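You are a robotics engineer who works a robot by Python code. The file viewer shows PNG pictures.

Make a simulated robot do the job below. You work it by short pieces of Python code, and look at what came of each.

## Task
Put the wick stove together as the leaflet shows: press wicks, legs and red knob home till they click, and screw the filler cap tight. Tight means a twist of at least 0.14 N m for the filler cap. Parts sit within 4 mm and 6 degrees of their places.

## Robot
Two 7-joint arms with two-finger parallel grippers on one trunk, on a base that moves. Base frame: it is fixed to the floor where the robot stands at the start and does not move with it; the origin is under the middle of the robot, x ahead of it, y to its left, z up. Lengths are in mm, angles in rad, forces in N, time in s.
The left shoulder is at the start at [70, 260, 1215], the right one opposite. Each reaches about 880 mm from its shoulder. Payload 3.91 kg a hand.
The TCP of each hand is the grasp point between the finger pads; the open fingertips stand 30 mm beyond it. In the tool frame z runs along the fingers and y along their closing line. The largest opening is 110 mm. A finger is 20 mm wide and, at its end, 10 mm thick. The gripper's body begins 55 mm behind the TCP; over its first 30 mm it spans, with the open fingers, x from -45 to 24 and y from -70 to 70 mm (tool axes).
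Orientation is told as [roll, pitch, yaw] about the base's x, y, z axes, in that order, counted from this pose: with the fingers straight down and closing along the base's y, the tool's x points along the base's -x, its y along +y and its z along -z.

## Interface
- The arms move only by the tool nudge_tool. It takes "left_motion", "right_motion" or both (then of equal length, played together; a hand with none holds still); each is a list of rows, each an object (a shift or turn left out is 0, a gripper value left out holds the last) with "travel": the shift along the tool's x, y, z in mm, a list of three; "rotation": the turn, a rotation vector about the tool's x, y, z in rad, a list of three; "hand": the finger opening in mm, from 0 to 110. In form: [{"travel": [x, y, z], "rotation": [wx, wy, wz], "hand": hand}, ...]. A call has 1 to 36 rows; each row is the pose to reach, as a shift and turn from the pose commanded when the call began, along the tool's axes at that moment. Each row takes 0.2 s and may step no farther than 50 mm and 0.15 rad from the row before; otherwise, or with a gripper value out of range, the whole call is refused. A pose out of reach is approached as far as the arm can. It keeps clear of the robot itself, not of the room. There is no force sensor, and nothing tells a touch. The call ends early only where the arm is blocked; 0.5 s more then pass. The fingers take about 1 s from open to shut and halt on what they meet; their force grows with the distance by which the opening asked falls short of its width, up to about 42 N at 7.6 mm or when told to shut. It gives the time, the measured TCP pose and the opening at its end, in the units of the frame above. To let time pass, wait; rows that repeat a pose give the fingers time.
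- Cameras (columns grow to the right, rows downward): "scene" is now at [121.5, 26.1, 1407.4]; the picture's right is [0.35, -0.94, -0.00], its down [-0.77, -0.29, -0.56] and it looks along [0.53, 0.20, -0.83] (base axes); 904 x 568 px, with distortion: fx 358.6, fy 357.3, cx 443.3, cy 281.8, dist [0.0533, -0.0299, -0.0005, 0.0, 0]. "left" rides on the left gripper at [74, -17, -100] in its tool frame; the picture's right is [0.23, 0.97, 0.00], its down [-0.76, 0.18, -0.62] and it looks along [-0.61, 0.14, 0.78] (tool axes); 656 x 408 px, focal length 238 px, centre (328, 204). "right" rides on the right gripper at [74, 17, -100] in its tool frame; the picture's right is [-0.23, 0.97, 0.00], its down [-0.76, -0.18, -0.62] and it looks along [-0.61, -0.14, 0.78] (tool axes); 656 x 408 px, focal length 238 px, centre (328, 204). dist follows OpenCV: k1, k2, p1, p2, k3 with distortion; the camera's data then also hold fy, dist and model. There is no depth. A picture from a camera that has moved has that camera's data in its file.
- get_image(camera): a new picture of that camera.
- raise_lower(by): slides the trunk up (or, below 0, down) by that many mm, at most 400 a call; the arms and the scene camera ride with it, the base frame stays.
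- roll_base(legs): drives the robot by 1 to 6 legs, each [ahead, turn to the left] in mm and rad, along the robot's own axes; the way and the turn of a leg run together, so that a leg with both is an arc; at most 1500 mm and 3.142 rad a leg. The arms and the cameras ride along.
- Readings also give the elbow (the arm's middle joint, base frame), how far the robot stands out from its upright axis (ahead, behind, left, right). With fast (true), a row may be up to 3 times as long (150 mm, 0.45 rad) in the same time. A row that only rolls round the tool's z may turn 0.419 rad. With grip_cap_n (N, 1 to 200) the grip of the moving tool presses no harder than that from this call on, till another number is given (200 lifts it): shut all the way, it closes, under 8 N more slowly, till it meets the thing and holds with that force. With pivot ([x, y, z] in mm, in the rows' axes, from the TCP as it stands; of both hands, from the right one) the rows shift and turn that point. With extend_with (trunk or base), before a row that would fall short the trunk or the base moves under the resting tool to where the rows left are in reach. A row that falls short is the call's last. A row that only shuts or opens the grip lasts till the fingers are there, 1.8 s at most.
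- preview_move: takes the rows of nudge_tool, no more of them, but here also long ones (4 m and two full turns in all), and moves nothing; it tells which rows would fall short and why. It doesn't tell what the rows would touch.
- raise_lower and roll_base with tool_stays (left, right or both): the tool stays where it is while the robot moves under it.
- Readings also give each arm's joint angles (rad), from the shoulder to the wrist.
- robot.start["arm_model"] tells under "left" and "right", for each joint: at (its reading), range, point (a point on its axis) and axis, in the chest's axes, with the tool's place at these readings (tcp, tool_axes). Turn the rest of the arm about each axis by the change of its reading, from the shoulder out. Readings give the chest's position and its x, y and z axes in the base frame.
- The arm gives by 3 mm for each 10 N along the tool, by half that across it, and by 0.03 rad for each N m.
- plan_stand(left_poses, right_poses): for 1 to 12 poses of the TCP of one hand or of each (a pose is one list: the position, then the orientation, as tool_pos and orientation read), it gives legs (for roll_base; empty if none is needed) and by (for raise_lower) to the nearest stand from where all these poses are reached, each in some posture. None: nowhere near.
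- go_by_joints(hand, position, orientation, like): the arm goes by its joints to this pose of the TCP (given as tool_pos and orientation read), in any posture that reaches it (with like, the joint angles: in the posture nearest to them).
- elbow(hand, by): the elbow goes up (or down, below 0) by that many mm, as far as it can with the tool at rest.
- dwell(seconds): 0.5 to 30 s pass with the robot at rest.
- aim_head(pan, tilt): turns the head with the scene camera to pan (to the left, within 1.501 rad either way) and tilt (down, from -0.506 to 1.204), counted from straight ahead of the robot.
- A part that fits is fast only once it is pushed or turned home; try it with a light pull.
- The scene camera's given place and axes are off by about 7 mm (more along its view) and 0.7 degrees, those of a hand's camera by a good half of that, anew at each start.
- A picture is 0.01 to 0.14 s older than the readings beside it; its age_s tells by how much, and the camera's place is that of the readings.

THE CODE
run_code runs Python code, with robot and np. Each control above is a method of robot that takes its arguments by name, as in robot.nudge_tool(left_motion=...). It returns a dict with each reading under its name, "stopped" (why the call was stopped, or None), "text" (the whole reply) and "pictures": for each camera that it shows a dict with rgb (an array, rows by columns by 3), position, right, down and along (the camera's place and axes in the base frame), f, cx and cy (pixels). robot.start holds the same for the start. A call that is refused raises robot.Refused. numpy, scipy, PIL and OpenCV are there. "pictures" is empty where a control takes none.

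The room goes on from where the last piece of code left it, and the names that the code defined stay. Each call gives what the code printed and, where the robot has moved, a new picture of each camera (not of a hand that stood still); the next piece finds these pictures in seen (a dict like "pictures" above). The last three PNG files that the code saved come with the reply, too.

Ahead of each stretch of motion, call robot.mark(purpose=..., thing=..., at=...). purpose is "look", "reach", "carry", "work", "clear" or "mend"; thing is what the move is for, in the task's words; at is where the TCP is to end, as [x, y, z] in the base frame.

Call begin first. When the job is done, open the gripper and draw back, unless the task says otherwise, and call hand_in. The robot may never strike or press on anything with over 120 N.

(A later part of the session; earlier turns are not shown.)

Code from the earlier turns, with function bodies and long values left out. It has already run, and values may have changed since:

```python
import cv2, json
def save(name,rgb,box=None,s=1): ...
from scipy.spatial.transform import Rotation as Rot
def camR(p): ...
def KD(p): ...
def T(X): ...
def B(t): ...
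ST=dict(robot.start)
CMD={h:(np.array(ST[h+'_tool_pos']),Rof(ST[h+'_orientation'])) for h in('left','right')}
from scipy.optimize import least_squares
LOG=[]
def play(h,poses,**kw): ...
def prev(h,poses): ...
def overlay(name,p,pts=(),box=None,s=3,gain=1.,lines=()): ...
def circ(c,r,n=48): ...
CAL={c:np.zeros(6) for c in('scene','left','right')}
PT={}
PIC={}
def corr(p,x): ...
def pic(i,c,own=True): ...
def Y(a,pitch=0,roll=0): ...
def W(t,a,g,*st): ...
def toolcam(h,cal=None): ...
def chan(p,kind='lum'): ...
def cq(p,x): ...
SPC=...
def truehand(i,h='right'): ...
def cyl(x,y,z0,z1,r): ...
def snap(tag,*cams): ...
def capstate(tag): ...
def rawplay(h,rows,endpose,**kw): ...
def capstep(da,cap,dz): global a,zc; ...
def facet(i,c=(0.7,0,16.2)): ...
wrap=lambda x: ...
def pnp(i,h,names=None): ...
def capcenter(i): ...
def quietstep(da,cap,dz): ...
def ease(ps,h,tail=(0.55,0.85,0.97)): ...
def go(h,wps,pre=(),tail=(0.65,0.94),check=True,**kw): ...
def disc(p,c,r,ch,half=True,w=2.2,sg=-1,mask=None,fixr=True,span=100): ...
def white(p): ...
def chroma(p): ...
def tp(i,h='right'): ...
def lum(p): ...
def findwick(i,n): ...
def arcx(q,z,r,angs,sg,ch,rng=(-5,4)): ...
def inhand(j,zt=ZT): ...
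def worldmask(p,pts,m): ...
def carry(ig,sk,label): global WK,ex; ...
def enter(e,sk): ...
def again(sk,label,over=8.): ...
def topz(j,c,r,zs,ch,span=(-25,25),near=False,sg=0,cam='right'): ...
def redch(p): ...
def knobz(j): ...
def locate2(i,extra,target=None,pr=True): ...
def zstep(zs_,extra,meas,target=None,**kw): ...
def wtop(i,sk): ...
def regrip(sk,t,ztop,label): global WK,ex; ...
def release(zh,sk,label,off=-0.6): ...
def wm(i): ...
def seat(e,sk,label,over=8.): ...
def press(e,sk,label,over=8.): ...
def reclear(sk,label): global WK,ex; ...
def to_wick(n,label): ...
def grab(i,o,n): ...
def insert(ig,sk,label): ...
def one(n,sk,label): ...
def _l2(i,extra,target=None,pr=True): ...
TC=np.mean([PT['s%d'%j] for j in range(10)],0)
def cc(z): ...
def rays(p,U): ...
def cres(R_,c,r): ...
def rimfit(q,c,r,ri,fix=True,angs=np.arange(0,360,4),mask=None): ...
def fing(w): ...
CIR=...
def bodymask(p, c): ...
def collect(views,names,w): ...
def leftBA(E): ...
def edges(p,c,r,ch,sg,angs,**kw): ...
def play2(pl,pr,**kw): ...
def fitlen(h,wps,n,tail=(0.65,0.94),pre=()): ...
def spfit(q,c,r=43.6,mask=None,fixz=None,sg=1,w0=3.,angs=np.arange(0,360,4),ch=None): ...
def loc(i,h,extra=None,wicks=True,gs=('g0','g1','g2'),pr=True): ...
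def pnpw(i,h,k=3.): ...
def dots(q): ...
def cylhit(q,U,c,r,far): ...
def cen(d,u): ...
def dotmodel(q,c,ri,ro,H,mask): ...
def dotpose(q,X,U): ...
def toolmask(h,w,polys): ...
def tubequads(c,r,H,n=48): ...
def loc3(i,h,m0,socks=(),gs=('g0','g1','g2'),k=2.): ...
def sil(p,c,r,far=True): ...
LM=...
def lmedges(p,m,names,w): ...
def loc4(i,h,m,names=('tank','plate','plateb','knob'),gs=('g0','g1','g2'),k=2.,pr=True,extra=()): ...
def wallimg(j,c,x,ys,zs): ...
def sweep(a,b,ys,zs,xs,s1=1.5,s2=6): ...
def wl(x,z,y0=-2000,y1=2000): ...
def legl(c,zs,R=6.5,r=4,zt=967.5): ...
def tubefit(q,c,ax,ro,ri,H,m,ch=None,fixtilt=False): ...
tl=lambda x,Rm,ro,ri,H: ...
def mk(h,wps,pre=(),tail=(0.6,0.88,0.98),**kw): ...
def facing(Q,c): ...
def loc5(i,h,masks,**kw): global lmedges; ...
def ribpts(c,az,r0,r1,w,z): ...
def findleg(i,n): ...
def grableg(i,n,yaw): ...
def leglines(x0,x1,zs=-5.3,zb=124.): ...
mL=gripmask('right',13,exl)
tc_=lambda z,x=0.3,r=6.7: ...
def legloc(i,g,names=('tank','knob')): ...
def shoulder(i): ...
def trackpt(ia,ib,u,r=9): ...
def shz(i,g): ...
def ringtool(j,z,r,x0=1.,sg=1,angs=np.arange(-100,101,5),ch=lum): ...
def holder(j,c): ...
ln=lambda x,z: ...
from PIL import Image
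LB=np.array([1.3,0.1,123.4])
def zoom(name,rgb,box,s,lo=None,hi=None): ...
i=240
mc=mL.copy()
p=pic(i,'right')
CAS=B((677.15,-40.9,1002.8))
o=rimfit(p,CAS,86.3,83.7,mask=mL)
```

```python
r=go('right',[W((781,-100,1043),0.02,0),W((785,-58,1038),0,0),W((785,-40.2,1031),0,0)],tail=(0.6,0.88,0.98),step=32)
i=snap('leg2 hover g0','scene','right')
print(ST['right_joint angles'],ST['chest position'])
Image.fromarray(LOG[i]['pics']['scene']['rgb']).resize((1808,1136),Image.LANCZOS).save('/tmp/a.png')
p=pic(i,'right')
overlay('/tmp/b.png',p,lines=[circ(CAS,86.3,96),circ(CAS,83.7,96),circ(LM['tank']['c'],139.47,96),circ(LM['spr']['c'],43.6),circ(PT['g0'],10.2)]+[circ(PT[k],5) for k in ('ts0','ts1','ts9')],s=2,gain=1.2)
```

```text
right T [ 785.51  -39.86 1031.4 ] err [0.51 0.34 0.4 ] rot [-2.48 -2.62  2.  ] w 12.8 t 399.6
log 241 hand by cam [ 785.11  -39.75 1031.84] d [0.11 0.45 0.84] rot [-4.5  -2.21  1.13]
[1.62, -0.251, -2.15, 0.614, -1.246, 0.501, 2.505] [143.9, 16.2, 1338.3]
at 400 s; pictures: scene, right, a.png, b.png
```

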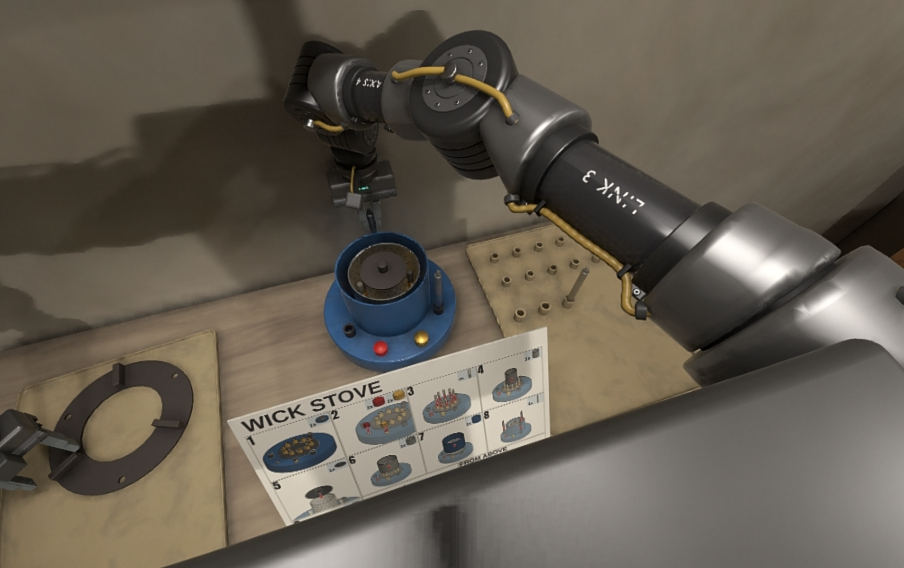

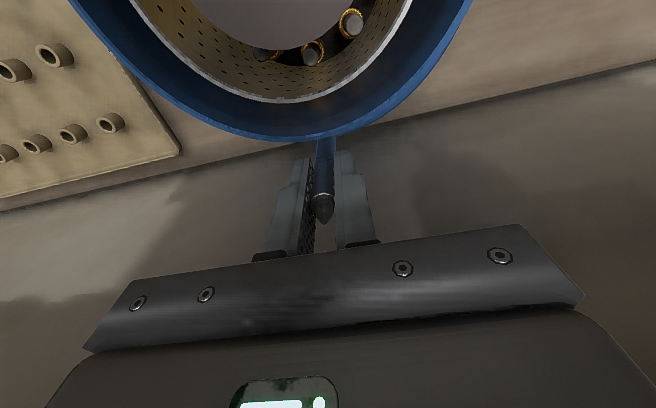

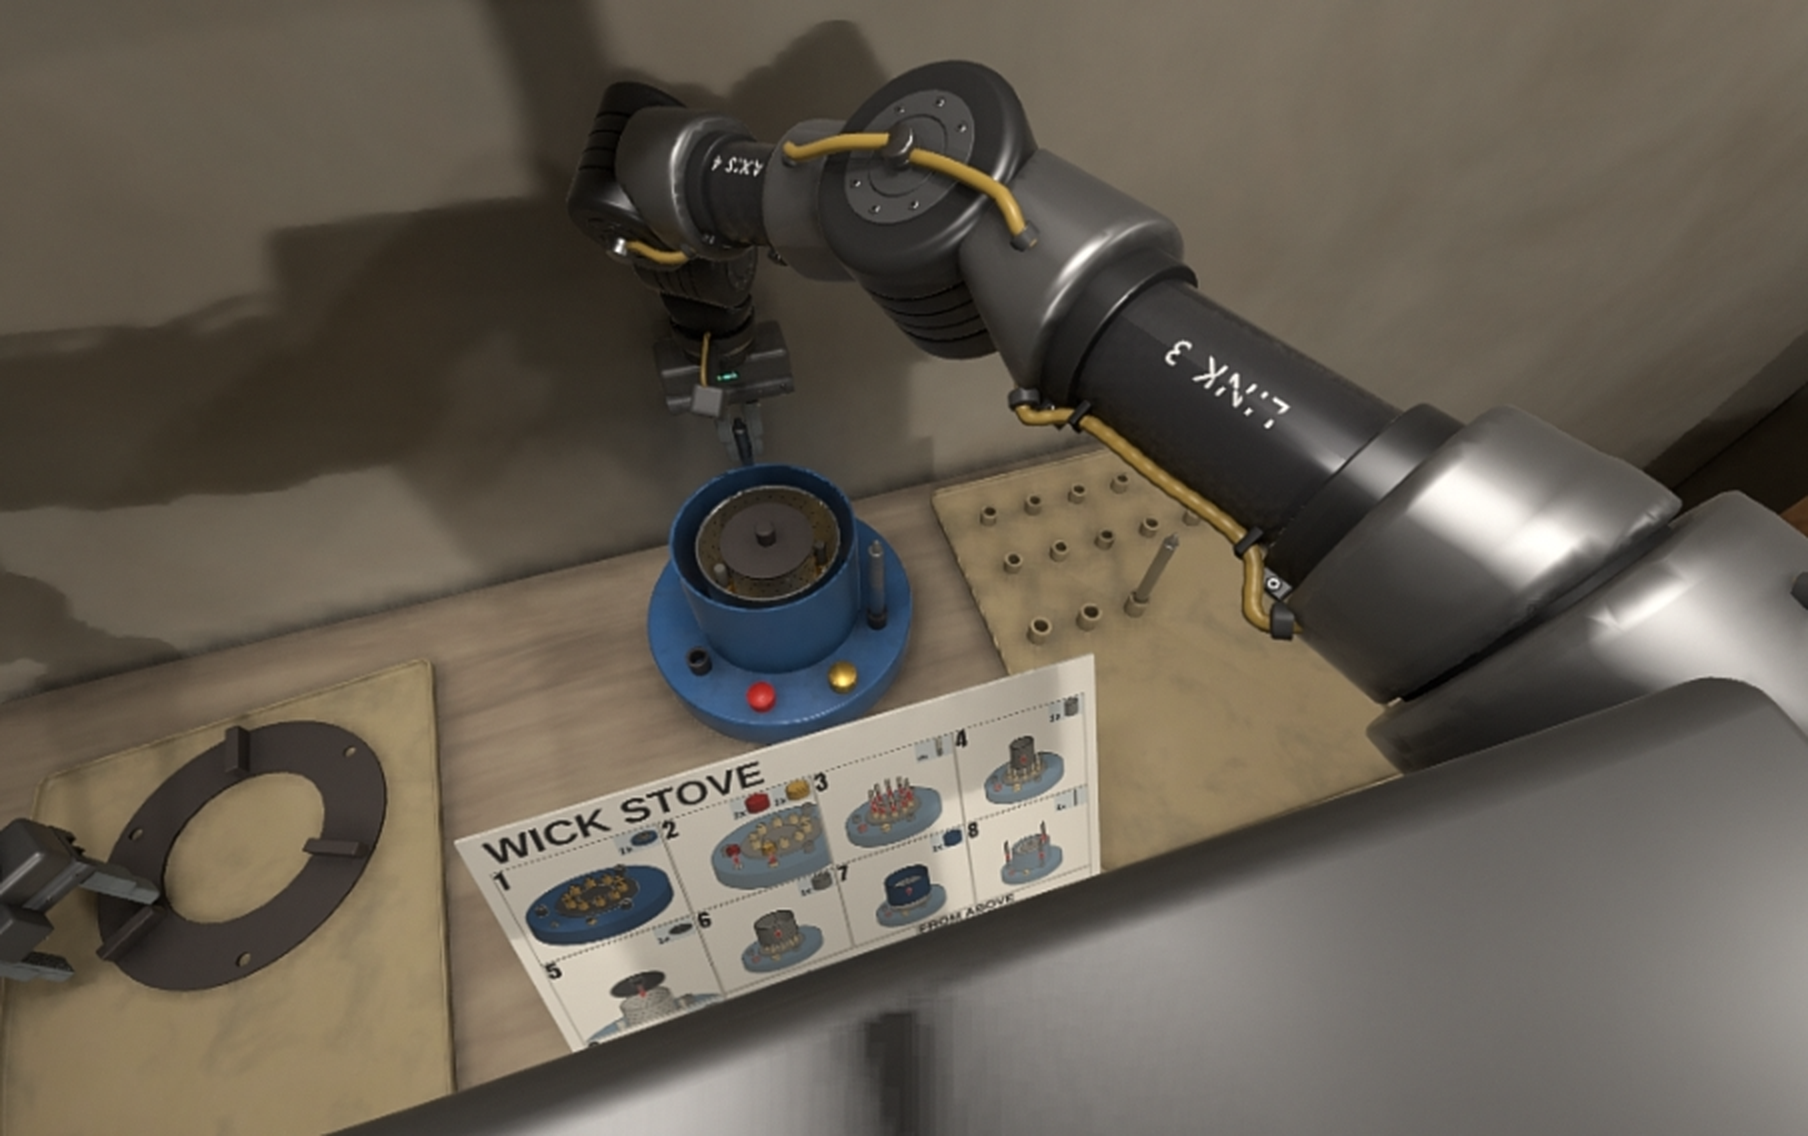

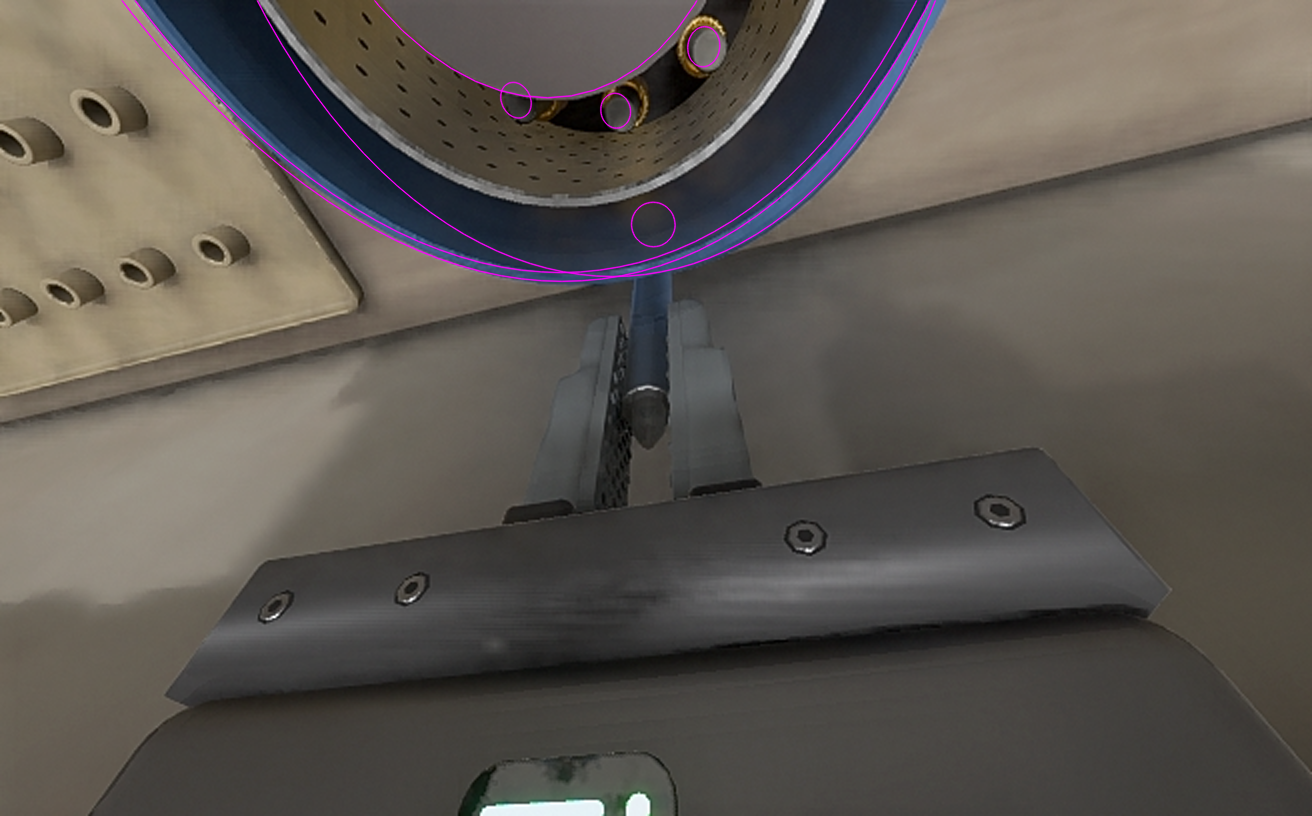

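```python
def loc6(i,h,sets,k=1.3,pr=True,ws=(2.5,1.5,1.2)):
    """sets: (name,c,r,chfun,sg,angs or None(far),mask,sigma)"""
    b=cq(corr(LOG[i]['pics'][h],CAL[h]),np.zeros(6));PIC[(i,h)]=np.zeros(6);x=np.zeros(6)
    for w in ws:
        p=pic(i,h);E_=[]
        for n,c_,r_,chf,sg,an,m,sig in sets:
            an=sil(p,c_,r_,True) if an is None else an
            e=edges(p,c_,r_,chf(p),sg,an,w=min(w,r_*.4),thr=.04,mask=m)
            if len(e)>=5: E_.append((c_,r_,e,n,sig))
        XN=[cv2.undistortPointsIter(np.array(e,float)[:,None],*KD(p),None,None,(3,50,1e-9))[:,0] for _,_,e,_,_ in E_]
        def f(x,det=False):
            q=cq(b,x);Rm=camR(q);out=[x/SPC[h]/[k,k,k,1.6,1.6,1.6]];D=[]
            for (c_,r_,e,n,sig),xn in zip(E_,XN):
                d=cres((q['position'],np.c_[xn,np.ones(len(xn))]@Rm),c_,r_);out.append(d/(sig*np.sqrt(max(len(d)/6,1))));D.append((n,len(d),float(np.median(d).round(2)),float(np.median(np.abs(d)).round(2))))
            return D if det else np.concatenate(out)
        x=least_squares(f,x,x_scale=SPC[h],loss='soft_l1',f_scale=.7).x;PIC[(i,h)]=x
    t,Rh=truehand(i,h)
    if pr: print('  loc',f(x,True),'true-cmd',T(t-CMD[h][0]),'rot',T(Rot.from_matrix(Rh@CMD[h][1].T).as_rotvec()*1000).round(1))
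    return t,Rh
print(SPC['right']*1000)
p=pic(241,'right')
mw=mL.copy();worldmask(p,cyl(*TC[:2],993,994,45),mw)
AL=np.arange(0,360,12)
S_cas=('cas',CAS,86.3,chroma,-1,None,mL,.3);S_spr=('spr',B((677.05,-40.2,993.8)),43.6,lum,-1,None,mL,.3)
S_w=[(k,PT[k],5.,lum,-1,AL,mw,.35) for k in('ts0','ts9')]
for sets in([S_cas],[S_spr],S_w,[S_cas,S_spr],[S_cas,S_spr]+S_w):
    t,Rh=loc6(241,'right',sets);print('end-g0',T(t+Rh@LB-PT['g0']))
p=pic(241,'right')
overlay('/tmp/b.png',p,lines=[circ(CAS,86.3,96),circ(LM['spr']['c'],43.6)]+[circ(PT[k],5) for k in ('ts0','ts1','ts9')]+[circ(PT['s9'],8)],box=(230,0,400,150),s=7,gain=1.4)
```

```text
[700.  700.  700.    1.5   1.5   1.5]
  loc [('cas', 41, -0.08, 0.19)] true-cmd [-2.02  0.71  4.66] rot [-5.2 -2.   1.2]
end-g0 [-0.95  0.38 10.3 ]
  loc [('spr', 36, -0.03, 0.11)] true-cmd [-1.05 -0.95  0.56] rot [-4.9 -1.6  1.2]
end-g0 [-0.03 -1.25  6.2 ]
  loc [('ts0', 30, 0.12, 0.16), ('ts9', 30, 0.16, 0.16)] true-cmd [-1.03 -0.92 -0.13] rot [-5.2 -1.6  1.1]
end-g0 [-0.01 -1.26  5.51]
  loc [('cas', 42, -0.02, 0.33), ('spr', 37, -0.12, 0.27)] true-cmd [-1.31  0.06  3.38] rot [-5.  -1.4  1.2]
end-g0 [-0.32 -0.26  9.02]
  loc [('cas', 37, -0.07, 0.3), ('spr', 37, -0.08, 0.18), ('ts0', 30, 0.15, 0.17), ('ts9', 30, 0.14, 0.18)] true-cmd [-1.22 -0.64  2.25] rot [-8.1 -0.7 -0.8]
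end-g0 [-0.31 -1.33  7.89]
at 400 s; pictures: b.png
```

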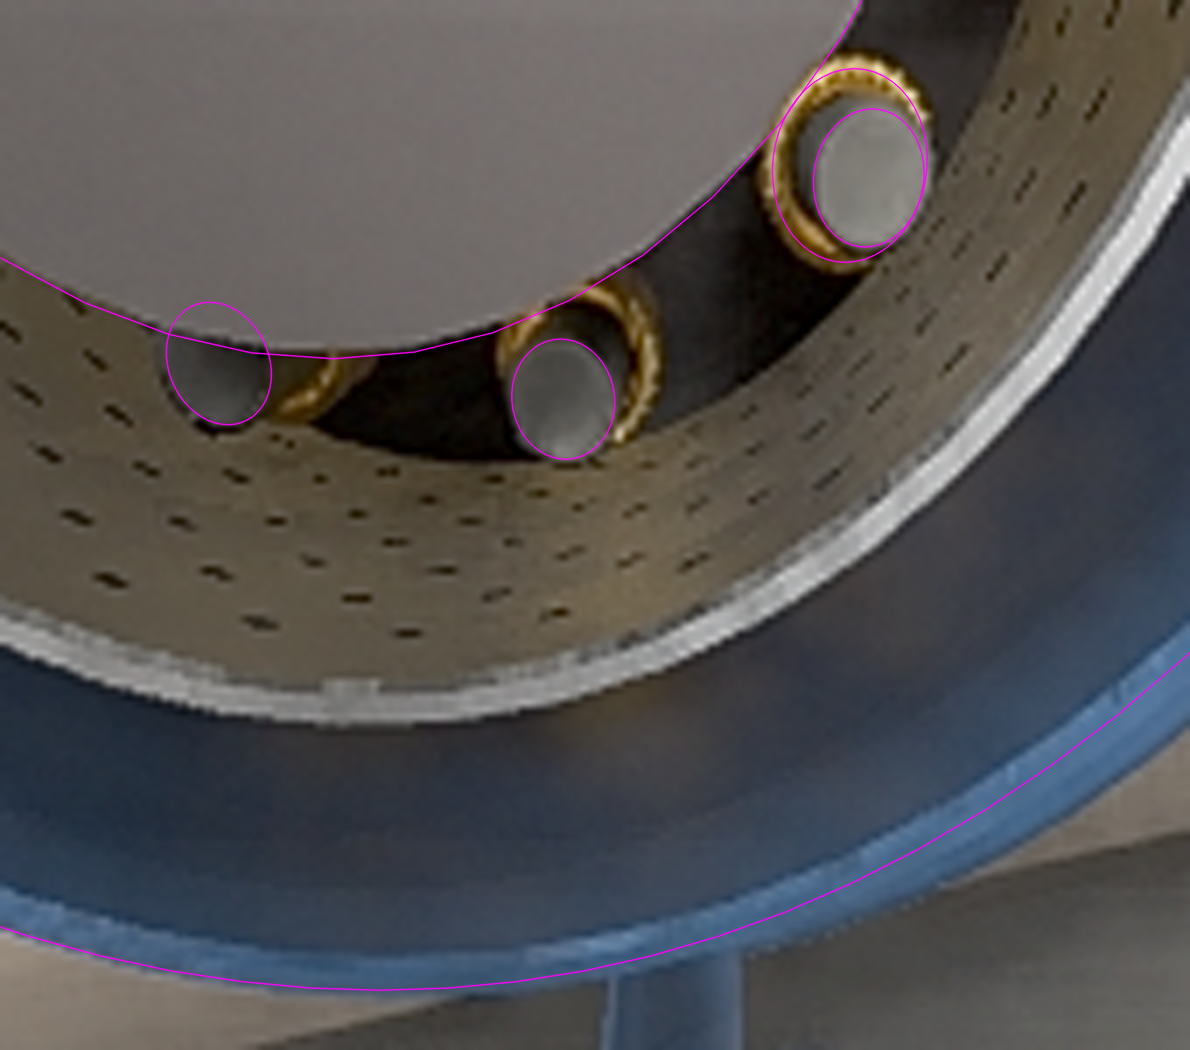

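```python
PIC[(241,'right')]=np.zeros(6)
deg=np.degrees(0.225)
S_ci=('casi',CAS,83.7,lum,1,None,mL,.3)
S_co=('caso',CAS,86.3,chroma,-1,np.arange(-75,-5,3)+deg,mL,.3)
S_tk=('tank',LM['tank']['c'],LM['tank']['r'],chroma,-1,np.arange(2,28,2)+deg,mL,.3)
S_s9=('s9',PT['s9'],9.2,lambda p:np.sqrt(chan(p,'r')+5),-1,AL,mw,.5)
for sets in([S_ci],[S_ci,S_co],[S_ci,S_co,S_tk],[S_spr,S_tk]+S_w,[S_ci,S_co,S_tk,S_spr]+S_w):
    t,Rh=loc6(241,'right',sets,ws=(3.,1.5,1.2));print('end-g0',T(t+Rh@LB-PT['g0']))
p=pic(241,'right')
overlay('/tmp/b.png',p,lines=[circ(CAS,86.3,200),circ(CAS,83.7,200),circ(LM['spr']['c'],43.6,100),circ(LM['tank']['c'],139.47,200)]+[circ(PT[k],5) for k in ('ts0','ts1','ts9')],box=(50,0,490,160),s=4,gain=1.4)
# scene
ps_=pic(241,'scene')
ax=np.array([t+Rh@np.array([0.6,0,z]) for z in np.linspace(-7,123,10)])
sd=[np.array([t+Rh@np.array([0.6,s_*7,z]) for z in np.linspace(-7,123,10)]) for s_ in(-1,1)]
overlay('/tmp/a.png',ps_,lines=sd+[circ(CAS,86.3,200),circ(LM['spr']['c'],43.6,100)],box=(325,180,445,310),s=8,gain=1.6)
```

```text
loc [('casi', 45, -0.01, 0.07)] true-cmd [-1.12 -2.19  2.06] rot [-5.5 -1.7  1.2]
end-g0 [-0.08 -2.58  7.69]
  loc [('casi', 46, -0.37, 0.37), ('caso', 24, 0.34, 0.34)] true-cmd [-1.21 -1.81  1.54] rot [-5.2 -1.   1.2]
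end-g0 [-0.26 -2.15  7.18]
  loc [('casi', 47, -0.33, 0.33), ('caso', 24, 0.31, 0.31), ('tank', 13, 0.0, 0.08)] true-cmd [-1.22 -1.8   1.55] rot [-4.6  0.4  1.2]
end-g0 [-0.45 -2.07  7.19]
  loc [('spr', 35, -0.07, 0.12), ('tank', 13, -0.03, 0.08), ('ts0', 30, 0.12, 0.15), ('ts9', 30, 0.18, 0.18)] true-cmd [-1.   -0.98 -0.06] rot [-4.7 -1.2  1.4]
end-g0 [-0.03 -1.26  5.58]
  loc [('casi', 46, -0.29, 0.48), ('caso', 24, 0.0, 0.13), ('tank', 13, 0.06, 0.06), ('spr', 36, 0.08, 0.25), ('ts0', 29, 0.11, 0.13), ('ts9', 30, 0.2, 0.21)] true-cmd [-1.05 -0.71  1.36] rot [-7.2  0.6  5. ]
end-g0 [-0.3 -1.3  7. ]
at 400 s; pictures: b.png, a.png
```

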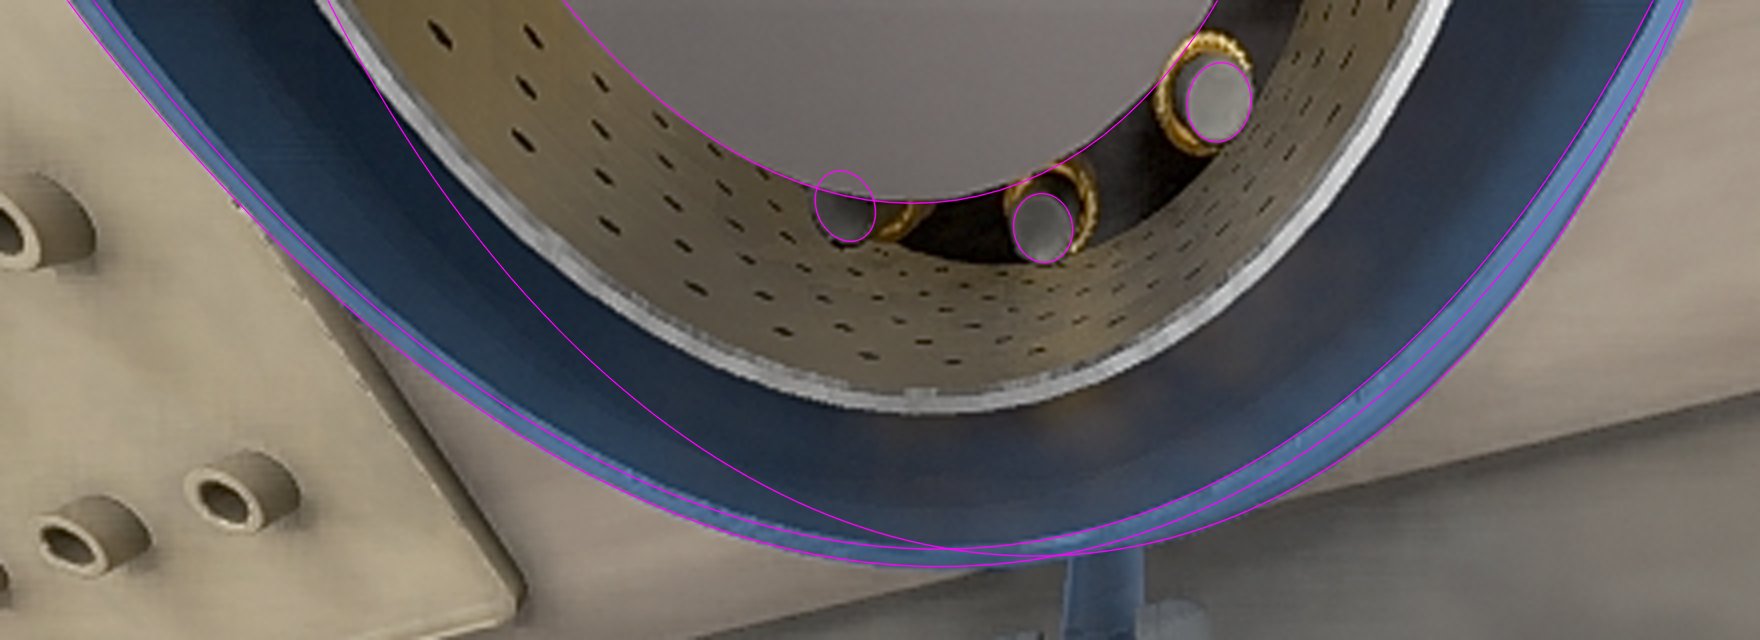

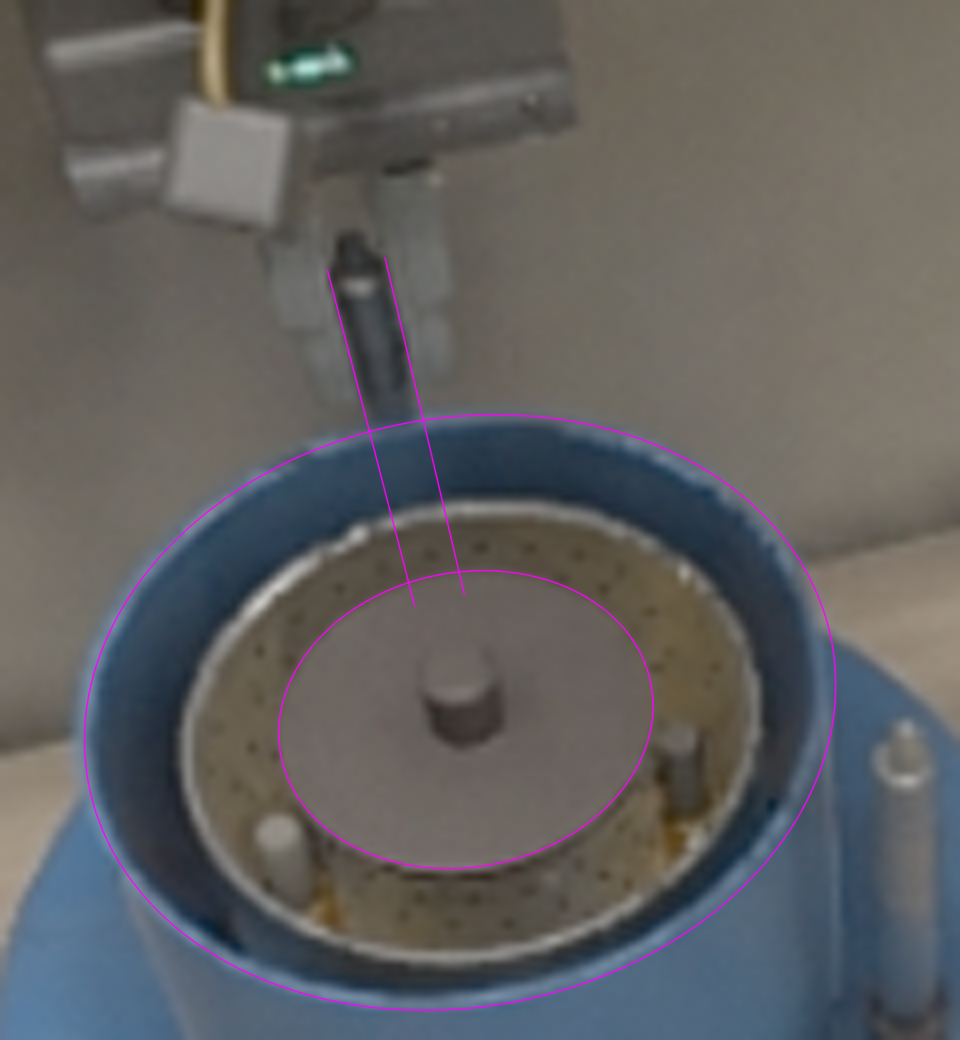

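```python
for j in (228,229,231,235,236,239,240,241):
    p=pic(j,'scene')
    o=spfit(p,CAS,r=85.,fixz=1002.8,sg=0,w0=4.,ch=lum(p)) if False else None
    c=CAS.copy();L_=lum(p)
    for it in range(3):
        E_=edges(p,c,83.7,L_,1,np.arange(0,360,4),w=4 if it==0 else 2.5,thr=.03);R_=rays(p,E_)
        s=least_squares(lambda x:cres(R_,np.r_[x[:2],1002.8],x[2]),np.r_[c[:2],83.7],loss='cauchy',f_scale=.4);c=np.r_[s.x[:2],1002.8]
    sp=spfit(p,B((677.05,-40.2,993.8)),fixz=993.8,sg=0)
    print(j,LOG[j].get('tag'),'cas',T(c)[:2].round(2),s.x[2].round(2),len(E_),'spr',T(sp[0])[:2].round(2),'diff',T(c-sp[0])[:2].round(2))
```

```text
228 casing placed cas [678.13 -38.83] 82.87 87 spr [676.75 -39.55] diff [1.38 0.71]
229 ring hover cas [677.95 -39.34] 82.83 90 spr [676.79 -40.13] diff [1.16 0.79]
231 leg1 hover cas [677.93 -39.57] 82.88 80 spr [676.69 -40.34] diff [1.24 0.77]
235 leg1 released cas [677.85 -39.29] 82.9 75 spr [676.58 -39.92] diff [1.27 0.63]
236 leg2 hover cas [677.85 -39.32] 82.84 90 spr [676.55 -40.08] diff [1.3  0.77]
239 pre carry leg2 cas [677.86 -39.1 ] 82.77 90 spr [676.59 -39.93] diff [1.28 0.83]
240 leg2 mid cas [677.78 -39.14] 82.78 90 spr [676.63 -39.87] diff [1.14 0.73]
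241 leg2 hover g0 cas [677.76 -39.51] 82.78 90 spr [676.72 -40.24] diff [1.03 0.74]
at 400 s; pictures: none, as the robot has not moved
```

```python
CAS=B((677.9,-39.5,1002.8))
S_ci=('casi',CAS,83.4,lum,1,None,mL,.4);S_co=('caso',CAS,86.5,chroma,-1,np.arange(-75,-5,3)+deg,mL,.4)
x0,y0=785.1,-39.05
r=play('right',[(B((x0,y0,z)),Y(0),0) for z in(1029.5,1026.5,1023,1020,1019.2)])
i=snap('leg2 in','scene','right')
def wmask(i):
    m=mL.copy();worldmask(pic(i,'right'),cyl(*TC[:2],993,994,45),m);return m
def g0loc(i):
    mw=wmask(i);S_w=[(k,PT[k],5.,lum,-1,AL,mw,.35) for k in('ts0','ts9')]
    for sets in([S_spr]+S_w,[S_ci,S_co,S_spr]+S_w):
        t,Rh=loc6(i,'right',sets,ws=(3.,1.5,1.2));print('end-g0',T(t+Rh@LB-PT['g0']),'z',t[2].round(2))
    return t,Rh
g0loc(i)
for j in(238,240,241,i): print(j,ringtool(j,-7.5,6.85))
p=pic(i,'right')
overlay('/tmp/b.png',p,lines=[circ(CAS,86.3,200),circ(LM['spr']['c'],43.6,100)]+[circ(PT[k],5) for k in ('ts0','ts1','ts9')],box=(150,0,490,260),s=4,gain=1.4)
```

```text
right T [ 784.9   -38.49 1019.3 ] err [-0.2   0.56  0.1 ] rot [-4.42 -3.07  1.99] w 12.8 t 400.9
log 242 hand by cam [ 783.47  -38.89 1020.83] d [-1.63  0.16  1.63] rot [-6.48 -2.89  0.42]
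  loc [('spr', 37, -0.09, 0.12), ('ts0', 25, 0.1, 0.15), ('ts9', 30, 0.08, 0.09)] true-cmd [-1.47 -0.34  0.99] rot [-6.8 -2.   1.3]
end-g0 [-0.3   0.27 -5.17] z 1020.19
  loc [('casi', 46, -0.34, 0.34), ('caso', 24, 0.12, 0.17), ('spr', 37, -0.01, 0.1), ('ts0', 25, 0.16, 0.21), ('ts9', 30, 0.06, 0.15)] true-cmd [-1.49 -0.21  2.05] rot [-7.2 -1.7  0.3]
end-g0 [-0.35  0.35 -4.12] z 1021.25
238 (array([ 2.27, -0.32,  6.24]), 38)
240 (array([ 0.53, -0.36,  7.35]), 39)
241 (array([ 1.87, -1.18,  6.78]), 36)
242 (array([ 1.96, -1.11,  6.7 ]), 36)
at 401 s; pictures: scene, right, b.png
```

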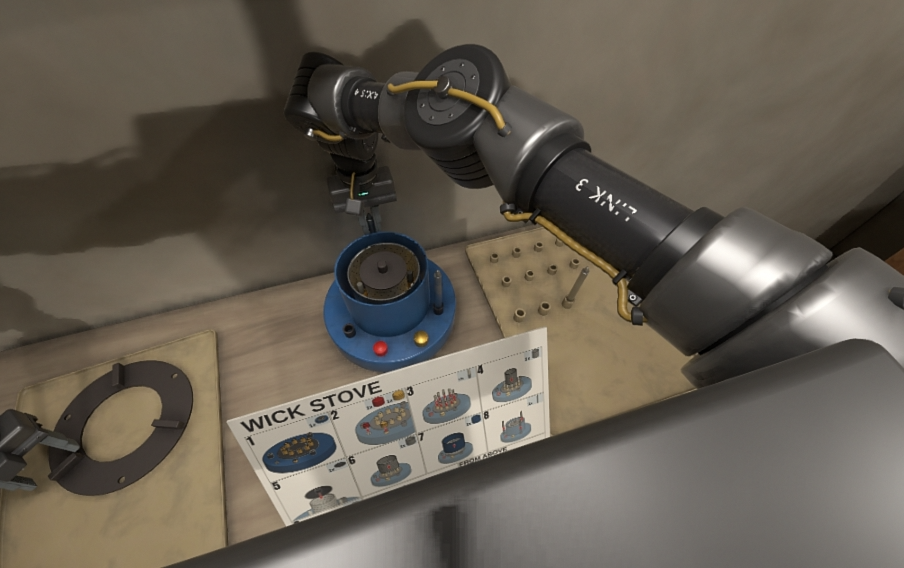

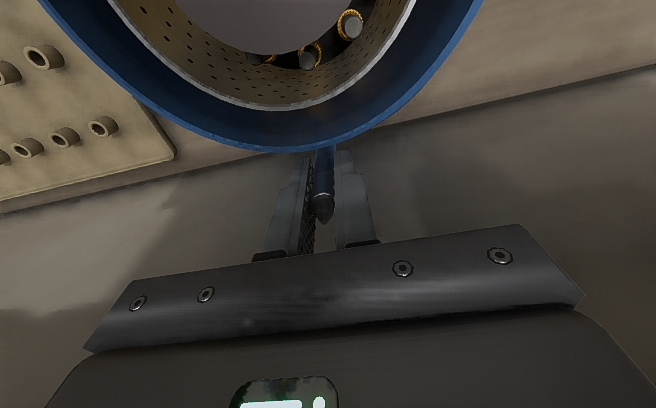

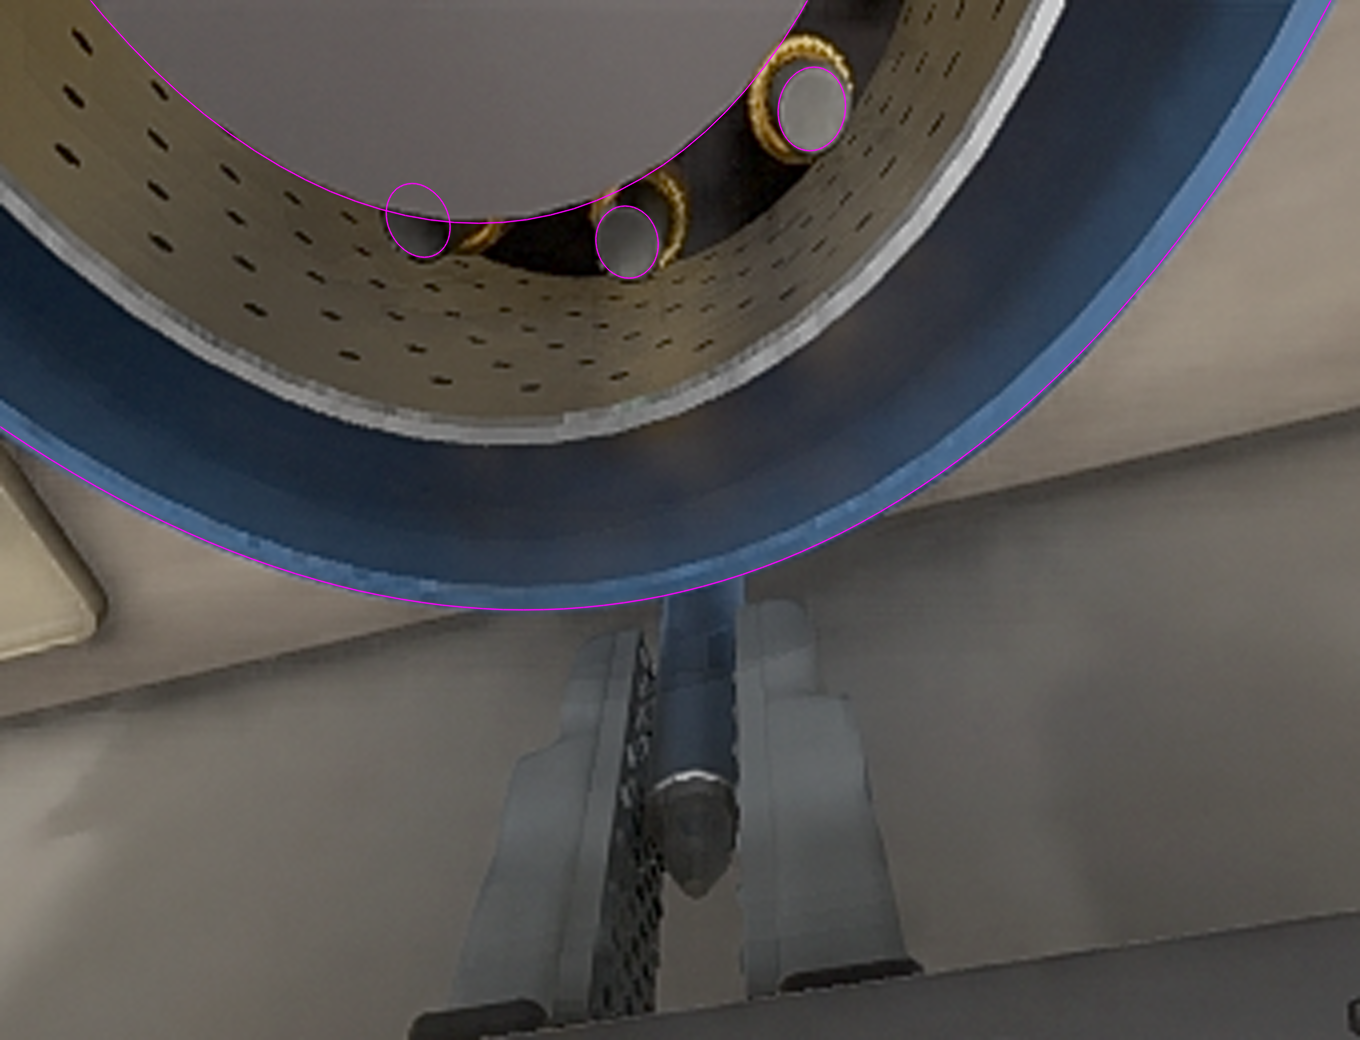

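```python
robot.mark(purpose='work',thing='leg 2',at=B((x0,y0,1003.5)).tolist())
zs=1003.4
ps=[(B((x0+.1,y0-.15,zs+d)),Y(0),0) for d in(8,2,-3,-7.5,-10,-10.3,-7,-3.5,-2.5)]
print(prev('right',ps))
r=play('right',ps)
i=snap('leg2 press','scene','right')
t,Rh=g0loc(i)
for j in(242,i): print(j,ringtool(j,-7.5,6.85))
p=pic(i,'right')
overlay('/tmp/b.png',p,lines=[circ(CAS,86.3,200),circ(LM['spr']['c'],43.6,100)]+[circ(PT[k],5) for k in ('ts0','ts1','ts9')],box=(150,0,490,260),s=4,gain=1.4)
for j in (232,233,234,235): print(j,T(np.array(LOG[j]['st']['right_tool_pos'])),T(truehand(j)[0]))
```

```text
every row is in reach
right T [ 785.51  -39.86 1005.  ] err [ 0.31 -0.66  4.1 ] rot [-1.28 -3.37 -2.  ] w 12.8 t 402.9
log 243 hand by cam [ 783.43  -40.   1003.78] d [-1.77 -0.8   2.88] rot [-1.41 -2.04 -0.48]
  loc [('spr', 34, -0.08, 0.13), ('ts0', 22, 0.09, 0.12), ('ts9', 30, 0.11, 0.14)] true-cmd [-1.25 -1.2   2.95] rot [-1.6 -1.6 -0.2]
end-g0 [ -0.02  -0.1  -21.51] z 1003.85
  loc [('casi', 42, -0.42, 0.42), ('caso', 22, 0.2, 0.2), ('spr', 34, 0.03, 0.08), ('ts0', 22, 0.17, 0.2), ('ts9', 30, 0.16, 0.18)] true-cmd [-1.32 -1.04  4.5 ] rot [-2.1 -0.6 -1.4]
end-g0 [ -0.22   0.01 -19.96] z 1005.4
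242 (array([ 1.96, -1.11,  6.7 ]), 36)
243 (array([ 1.83, -1.12,  6.71]), 35)
232 [ 626.26 -132.77 1020.  ] [ 625.3  -130.71 1018.46]
233 [ 624.57 -129.41 1003.5 ] [ 625.16 -129.65 1003.08]
234 [ 624.67 -129.43 1003.5 ] [ 625.23 -129.73 1003.2 ]
235 [ 625.55 -130.04 1001.5 ] [ 625.33 -129.82 1001.76]
at 403 s; pictures: scene, right, b.png
```

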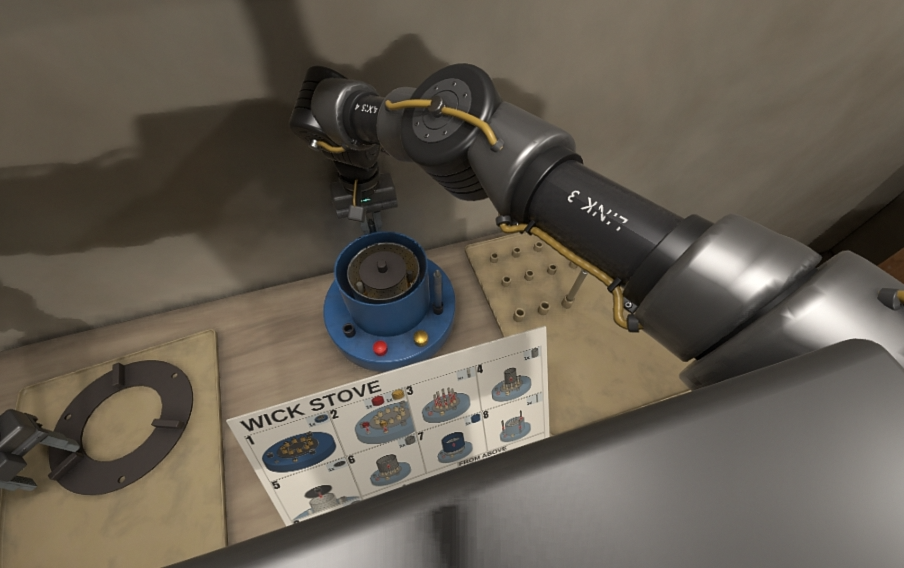

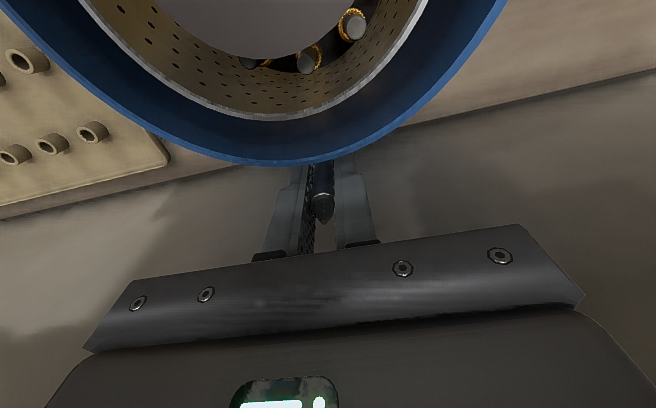

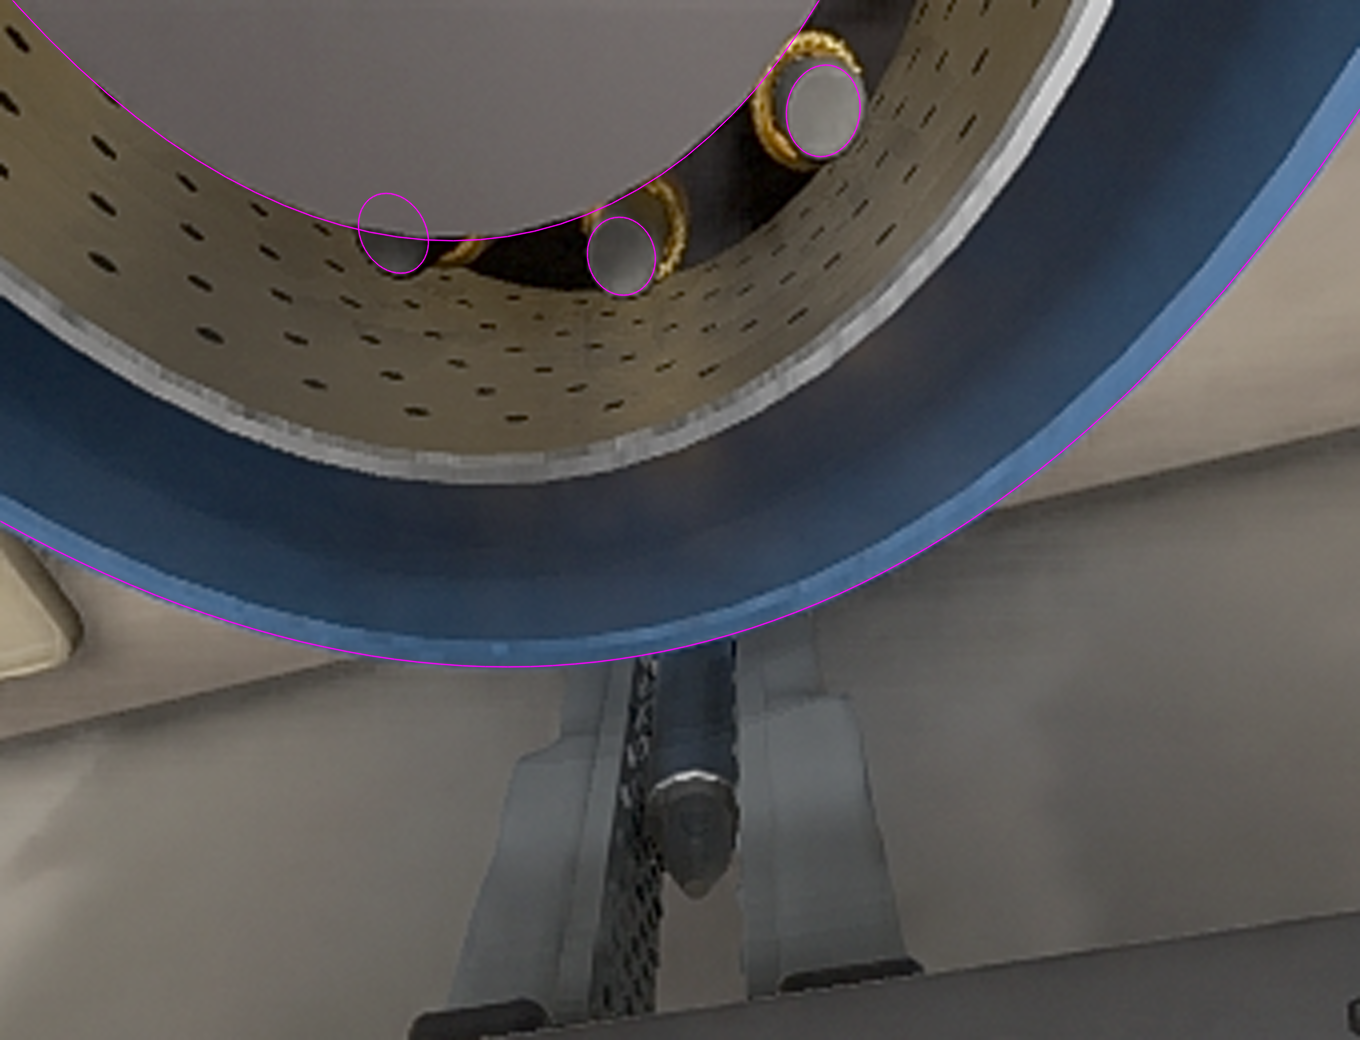

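```python
def undn(p,e): return cv2.undistortPointsIter(np.array(e,float)[:,None],*KD(p),None,None,(3,50,1e-9))[:,0]
def joint(idx,circs,h='right',pr=True,usetcp=True):
    """circs: name->(c,r,chf,sg,angs,maskfun,prior sigmas (x,y,z,r)); poses free with reading priors"""
    base={i:cq(corr(LOG[i]['pics'][h],CAL[h]),np.zeros(6)) for i in idx};names=list(circs)
    x=np.r_[np.concatenate([PIC.get((i,h),np.zeros(6)) for i in idx]),np.zeros(4*len(names))];n6=6*len(idx);tc=toolcam(h)
    for w in(2.,1.2,1.):
        OB=[]
        for a,i in enumerate(idx):
            PIC[(i,h)]=x[6*a:6*a+6];p=pic(i,h)
            for b,n in enumerate(names):
                c_,r_,chf,sg,an,mf,_=circs[n];d=x[n6+4*b:n6+4*b+4];c_=c_+d[:3];r_=r_+d[3]
                an=sil(p,c_,r_,True) if an is None else an
                e=edges(p,c_,r_,chf(p),sg,an,w=min(w,r_*.3),thr=.04,mask=mf(i))
                if len(e)>=6: OB.append((a,b,undn(p,e)))
        def f(x,det=False):
            out=[];Q=[]
            for a,i in enumerate(idx):
                xx=x[6*a:6*a+6];q=cq(base[i],xx);Q.append((q,camR(q)));out.append(xx/SPC[h])
                if usetcp:
                    Rh=camR(q).T@camR(tc);t=q['position']-Rh@tc['position'];out.append((t-np.array(LOG[i]['st'][h+'_tool_pos']))/.9)
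            for b,n in enumerate(names): out.append(x[n6+4*b:n6+4*b+4]/np.array(circs[n][6]))
            D=[]
            for a,b,xn in OB:
                c_,r_=circs[names[b]][:2];d=x[n6+4*b:n6+4*b+4];q,Rm=Q[a]
                e=cres((q['position'],np.c_[xn,np.ones(len(xn))]@Rm),c_+d[:3],r_+d[3]);out.append(e/(.15*np.sqrt(max(len(e)/10,1))));D.append((idx[a],names[b],len(e),float(np.median(np.abs(e)).round(2))))
            return D if det else np.concatenate(out)
        s=least_squares(f,x,x_scale=np.r_[np.tile(SPC[h],len(idx)),np.ones(4*len(names))*.5],loss='soft_l1',f_scale=1.2);x=s.x
    cov=np.linalg.inv(s.jac.T@s.jac)
    for a,i in enumerate(idx):
        PIC[(i,h)]=x[6*a:6*a+6];t,Rh=truehand(i,h);print(i,T(t).round(2),'sd',np.sqrt(np.diag(cov))[6*a:6*a+3].round(2),'read',T(np.array(LOG[i]['st'][h+'_tool_pos'])))
    if pr:
        print(f(x,True));print({n:(T(x[n6+4*b:n6+4*b+3]).round(2).tolist(),x[n6+4*b+3].round(2)) for b,n in enumerate(names)})
    return x
nm=lambda i:mL
brass=lambda p:np.sqrt(chan(p,'r')+5)
CI={'casi':(CAS,83.4,lum,1,None,nm,(1,1,1,1)),'caso':(CAS,86.5,chroma,-1,np.arange(-75,-5,3)+deg,nm,(1,1,1,1)),
'spr':(B((677.05,-40.2,993.8)),43.6,lum,-1,None,nm,(.4,.4,.5,.2)),
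'slv':(B((678,-40,990.3)),66.5,lum,-1,None,nm,(2,2,1,3)),
'ts0':(PT['ts0'],5.1,lum,-1,AL,wmask,(.15,.15,.3,.3)),'ts9':(PT['ts9'],5.1,lum,-1,AL,wmask,(.15,.15,.3,.3))}
p=pic(243,'right')
o=spfit(p,B((678,-40,990.3)),r=66.5,fixz=990.3,sg=-1,w0=5,angs=sil(p,cc(990),66,True));print(T(o[0]),o[1:])
for r_ in(64,65,66,67,68,69): 
    e=edges(p,cc(990.3),r_,lum(p),-1,sil(p,cc(990),66,True),w=2);print(r_,len(e),np.median(cres(rays(p,e),cc(990.3),r_)).round(2) if len(e) else None)
for j in(233,243):
    save('/tmp/'+('a' if j==233 else 'b')+'.png',LOG[j]['pics']['right']['rgb'],(300,180,350,235),16)
```

```text
[679.68 -42.28 990.32] (47, np.float64(0.23708417800175852))
64 7 -1.08
65 11 1.69
66 18 1.56
67 30 1.33
68 45 1.13
69 45 0.13
at 403 s; pictures: a.png, b.png
```

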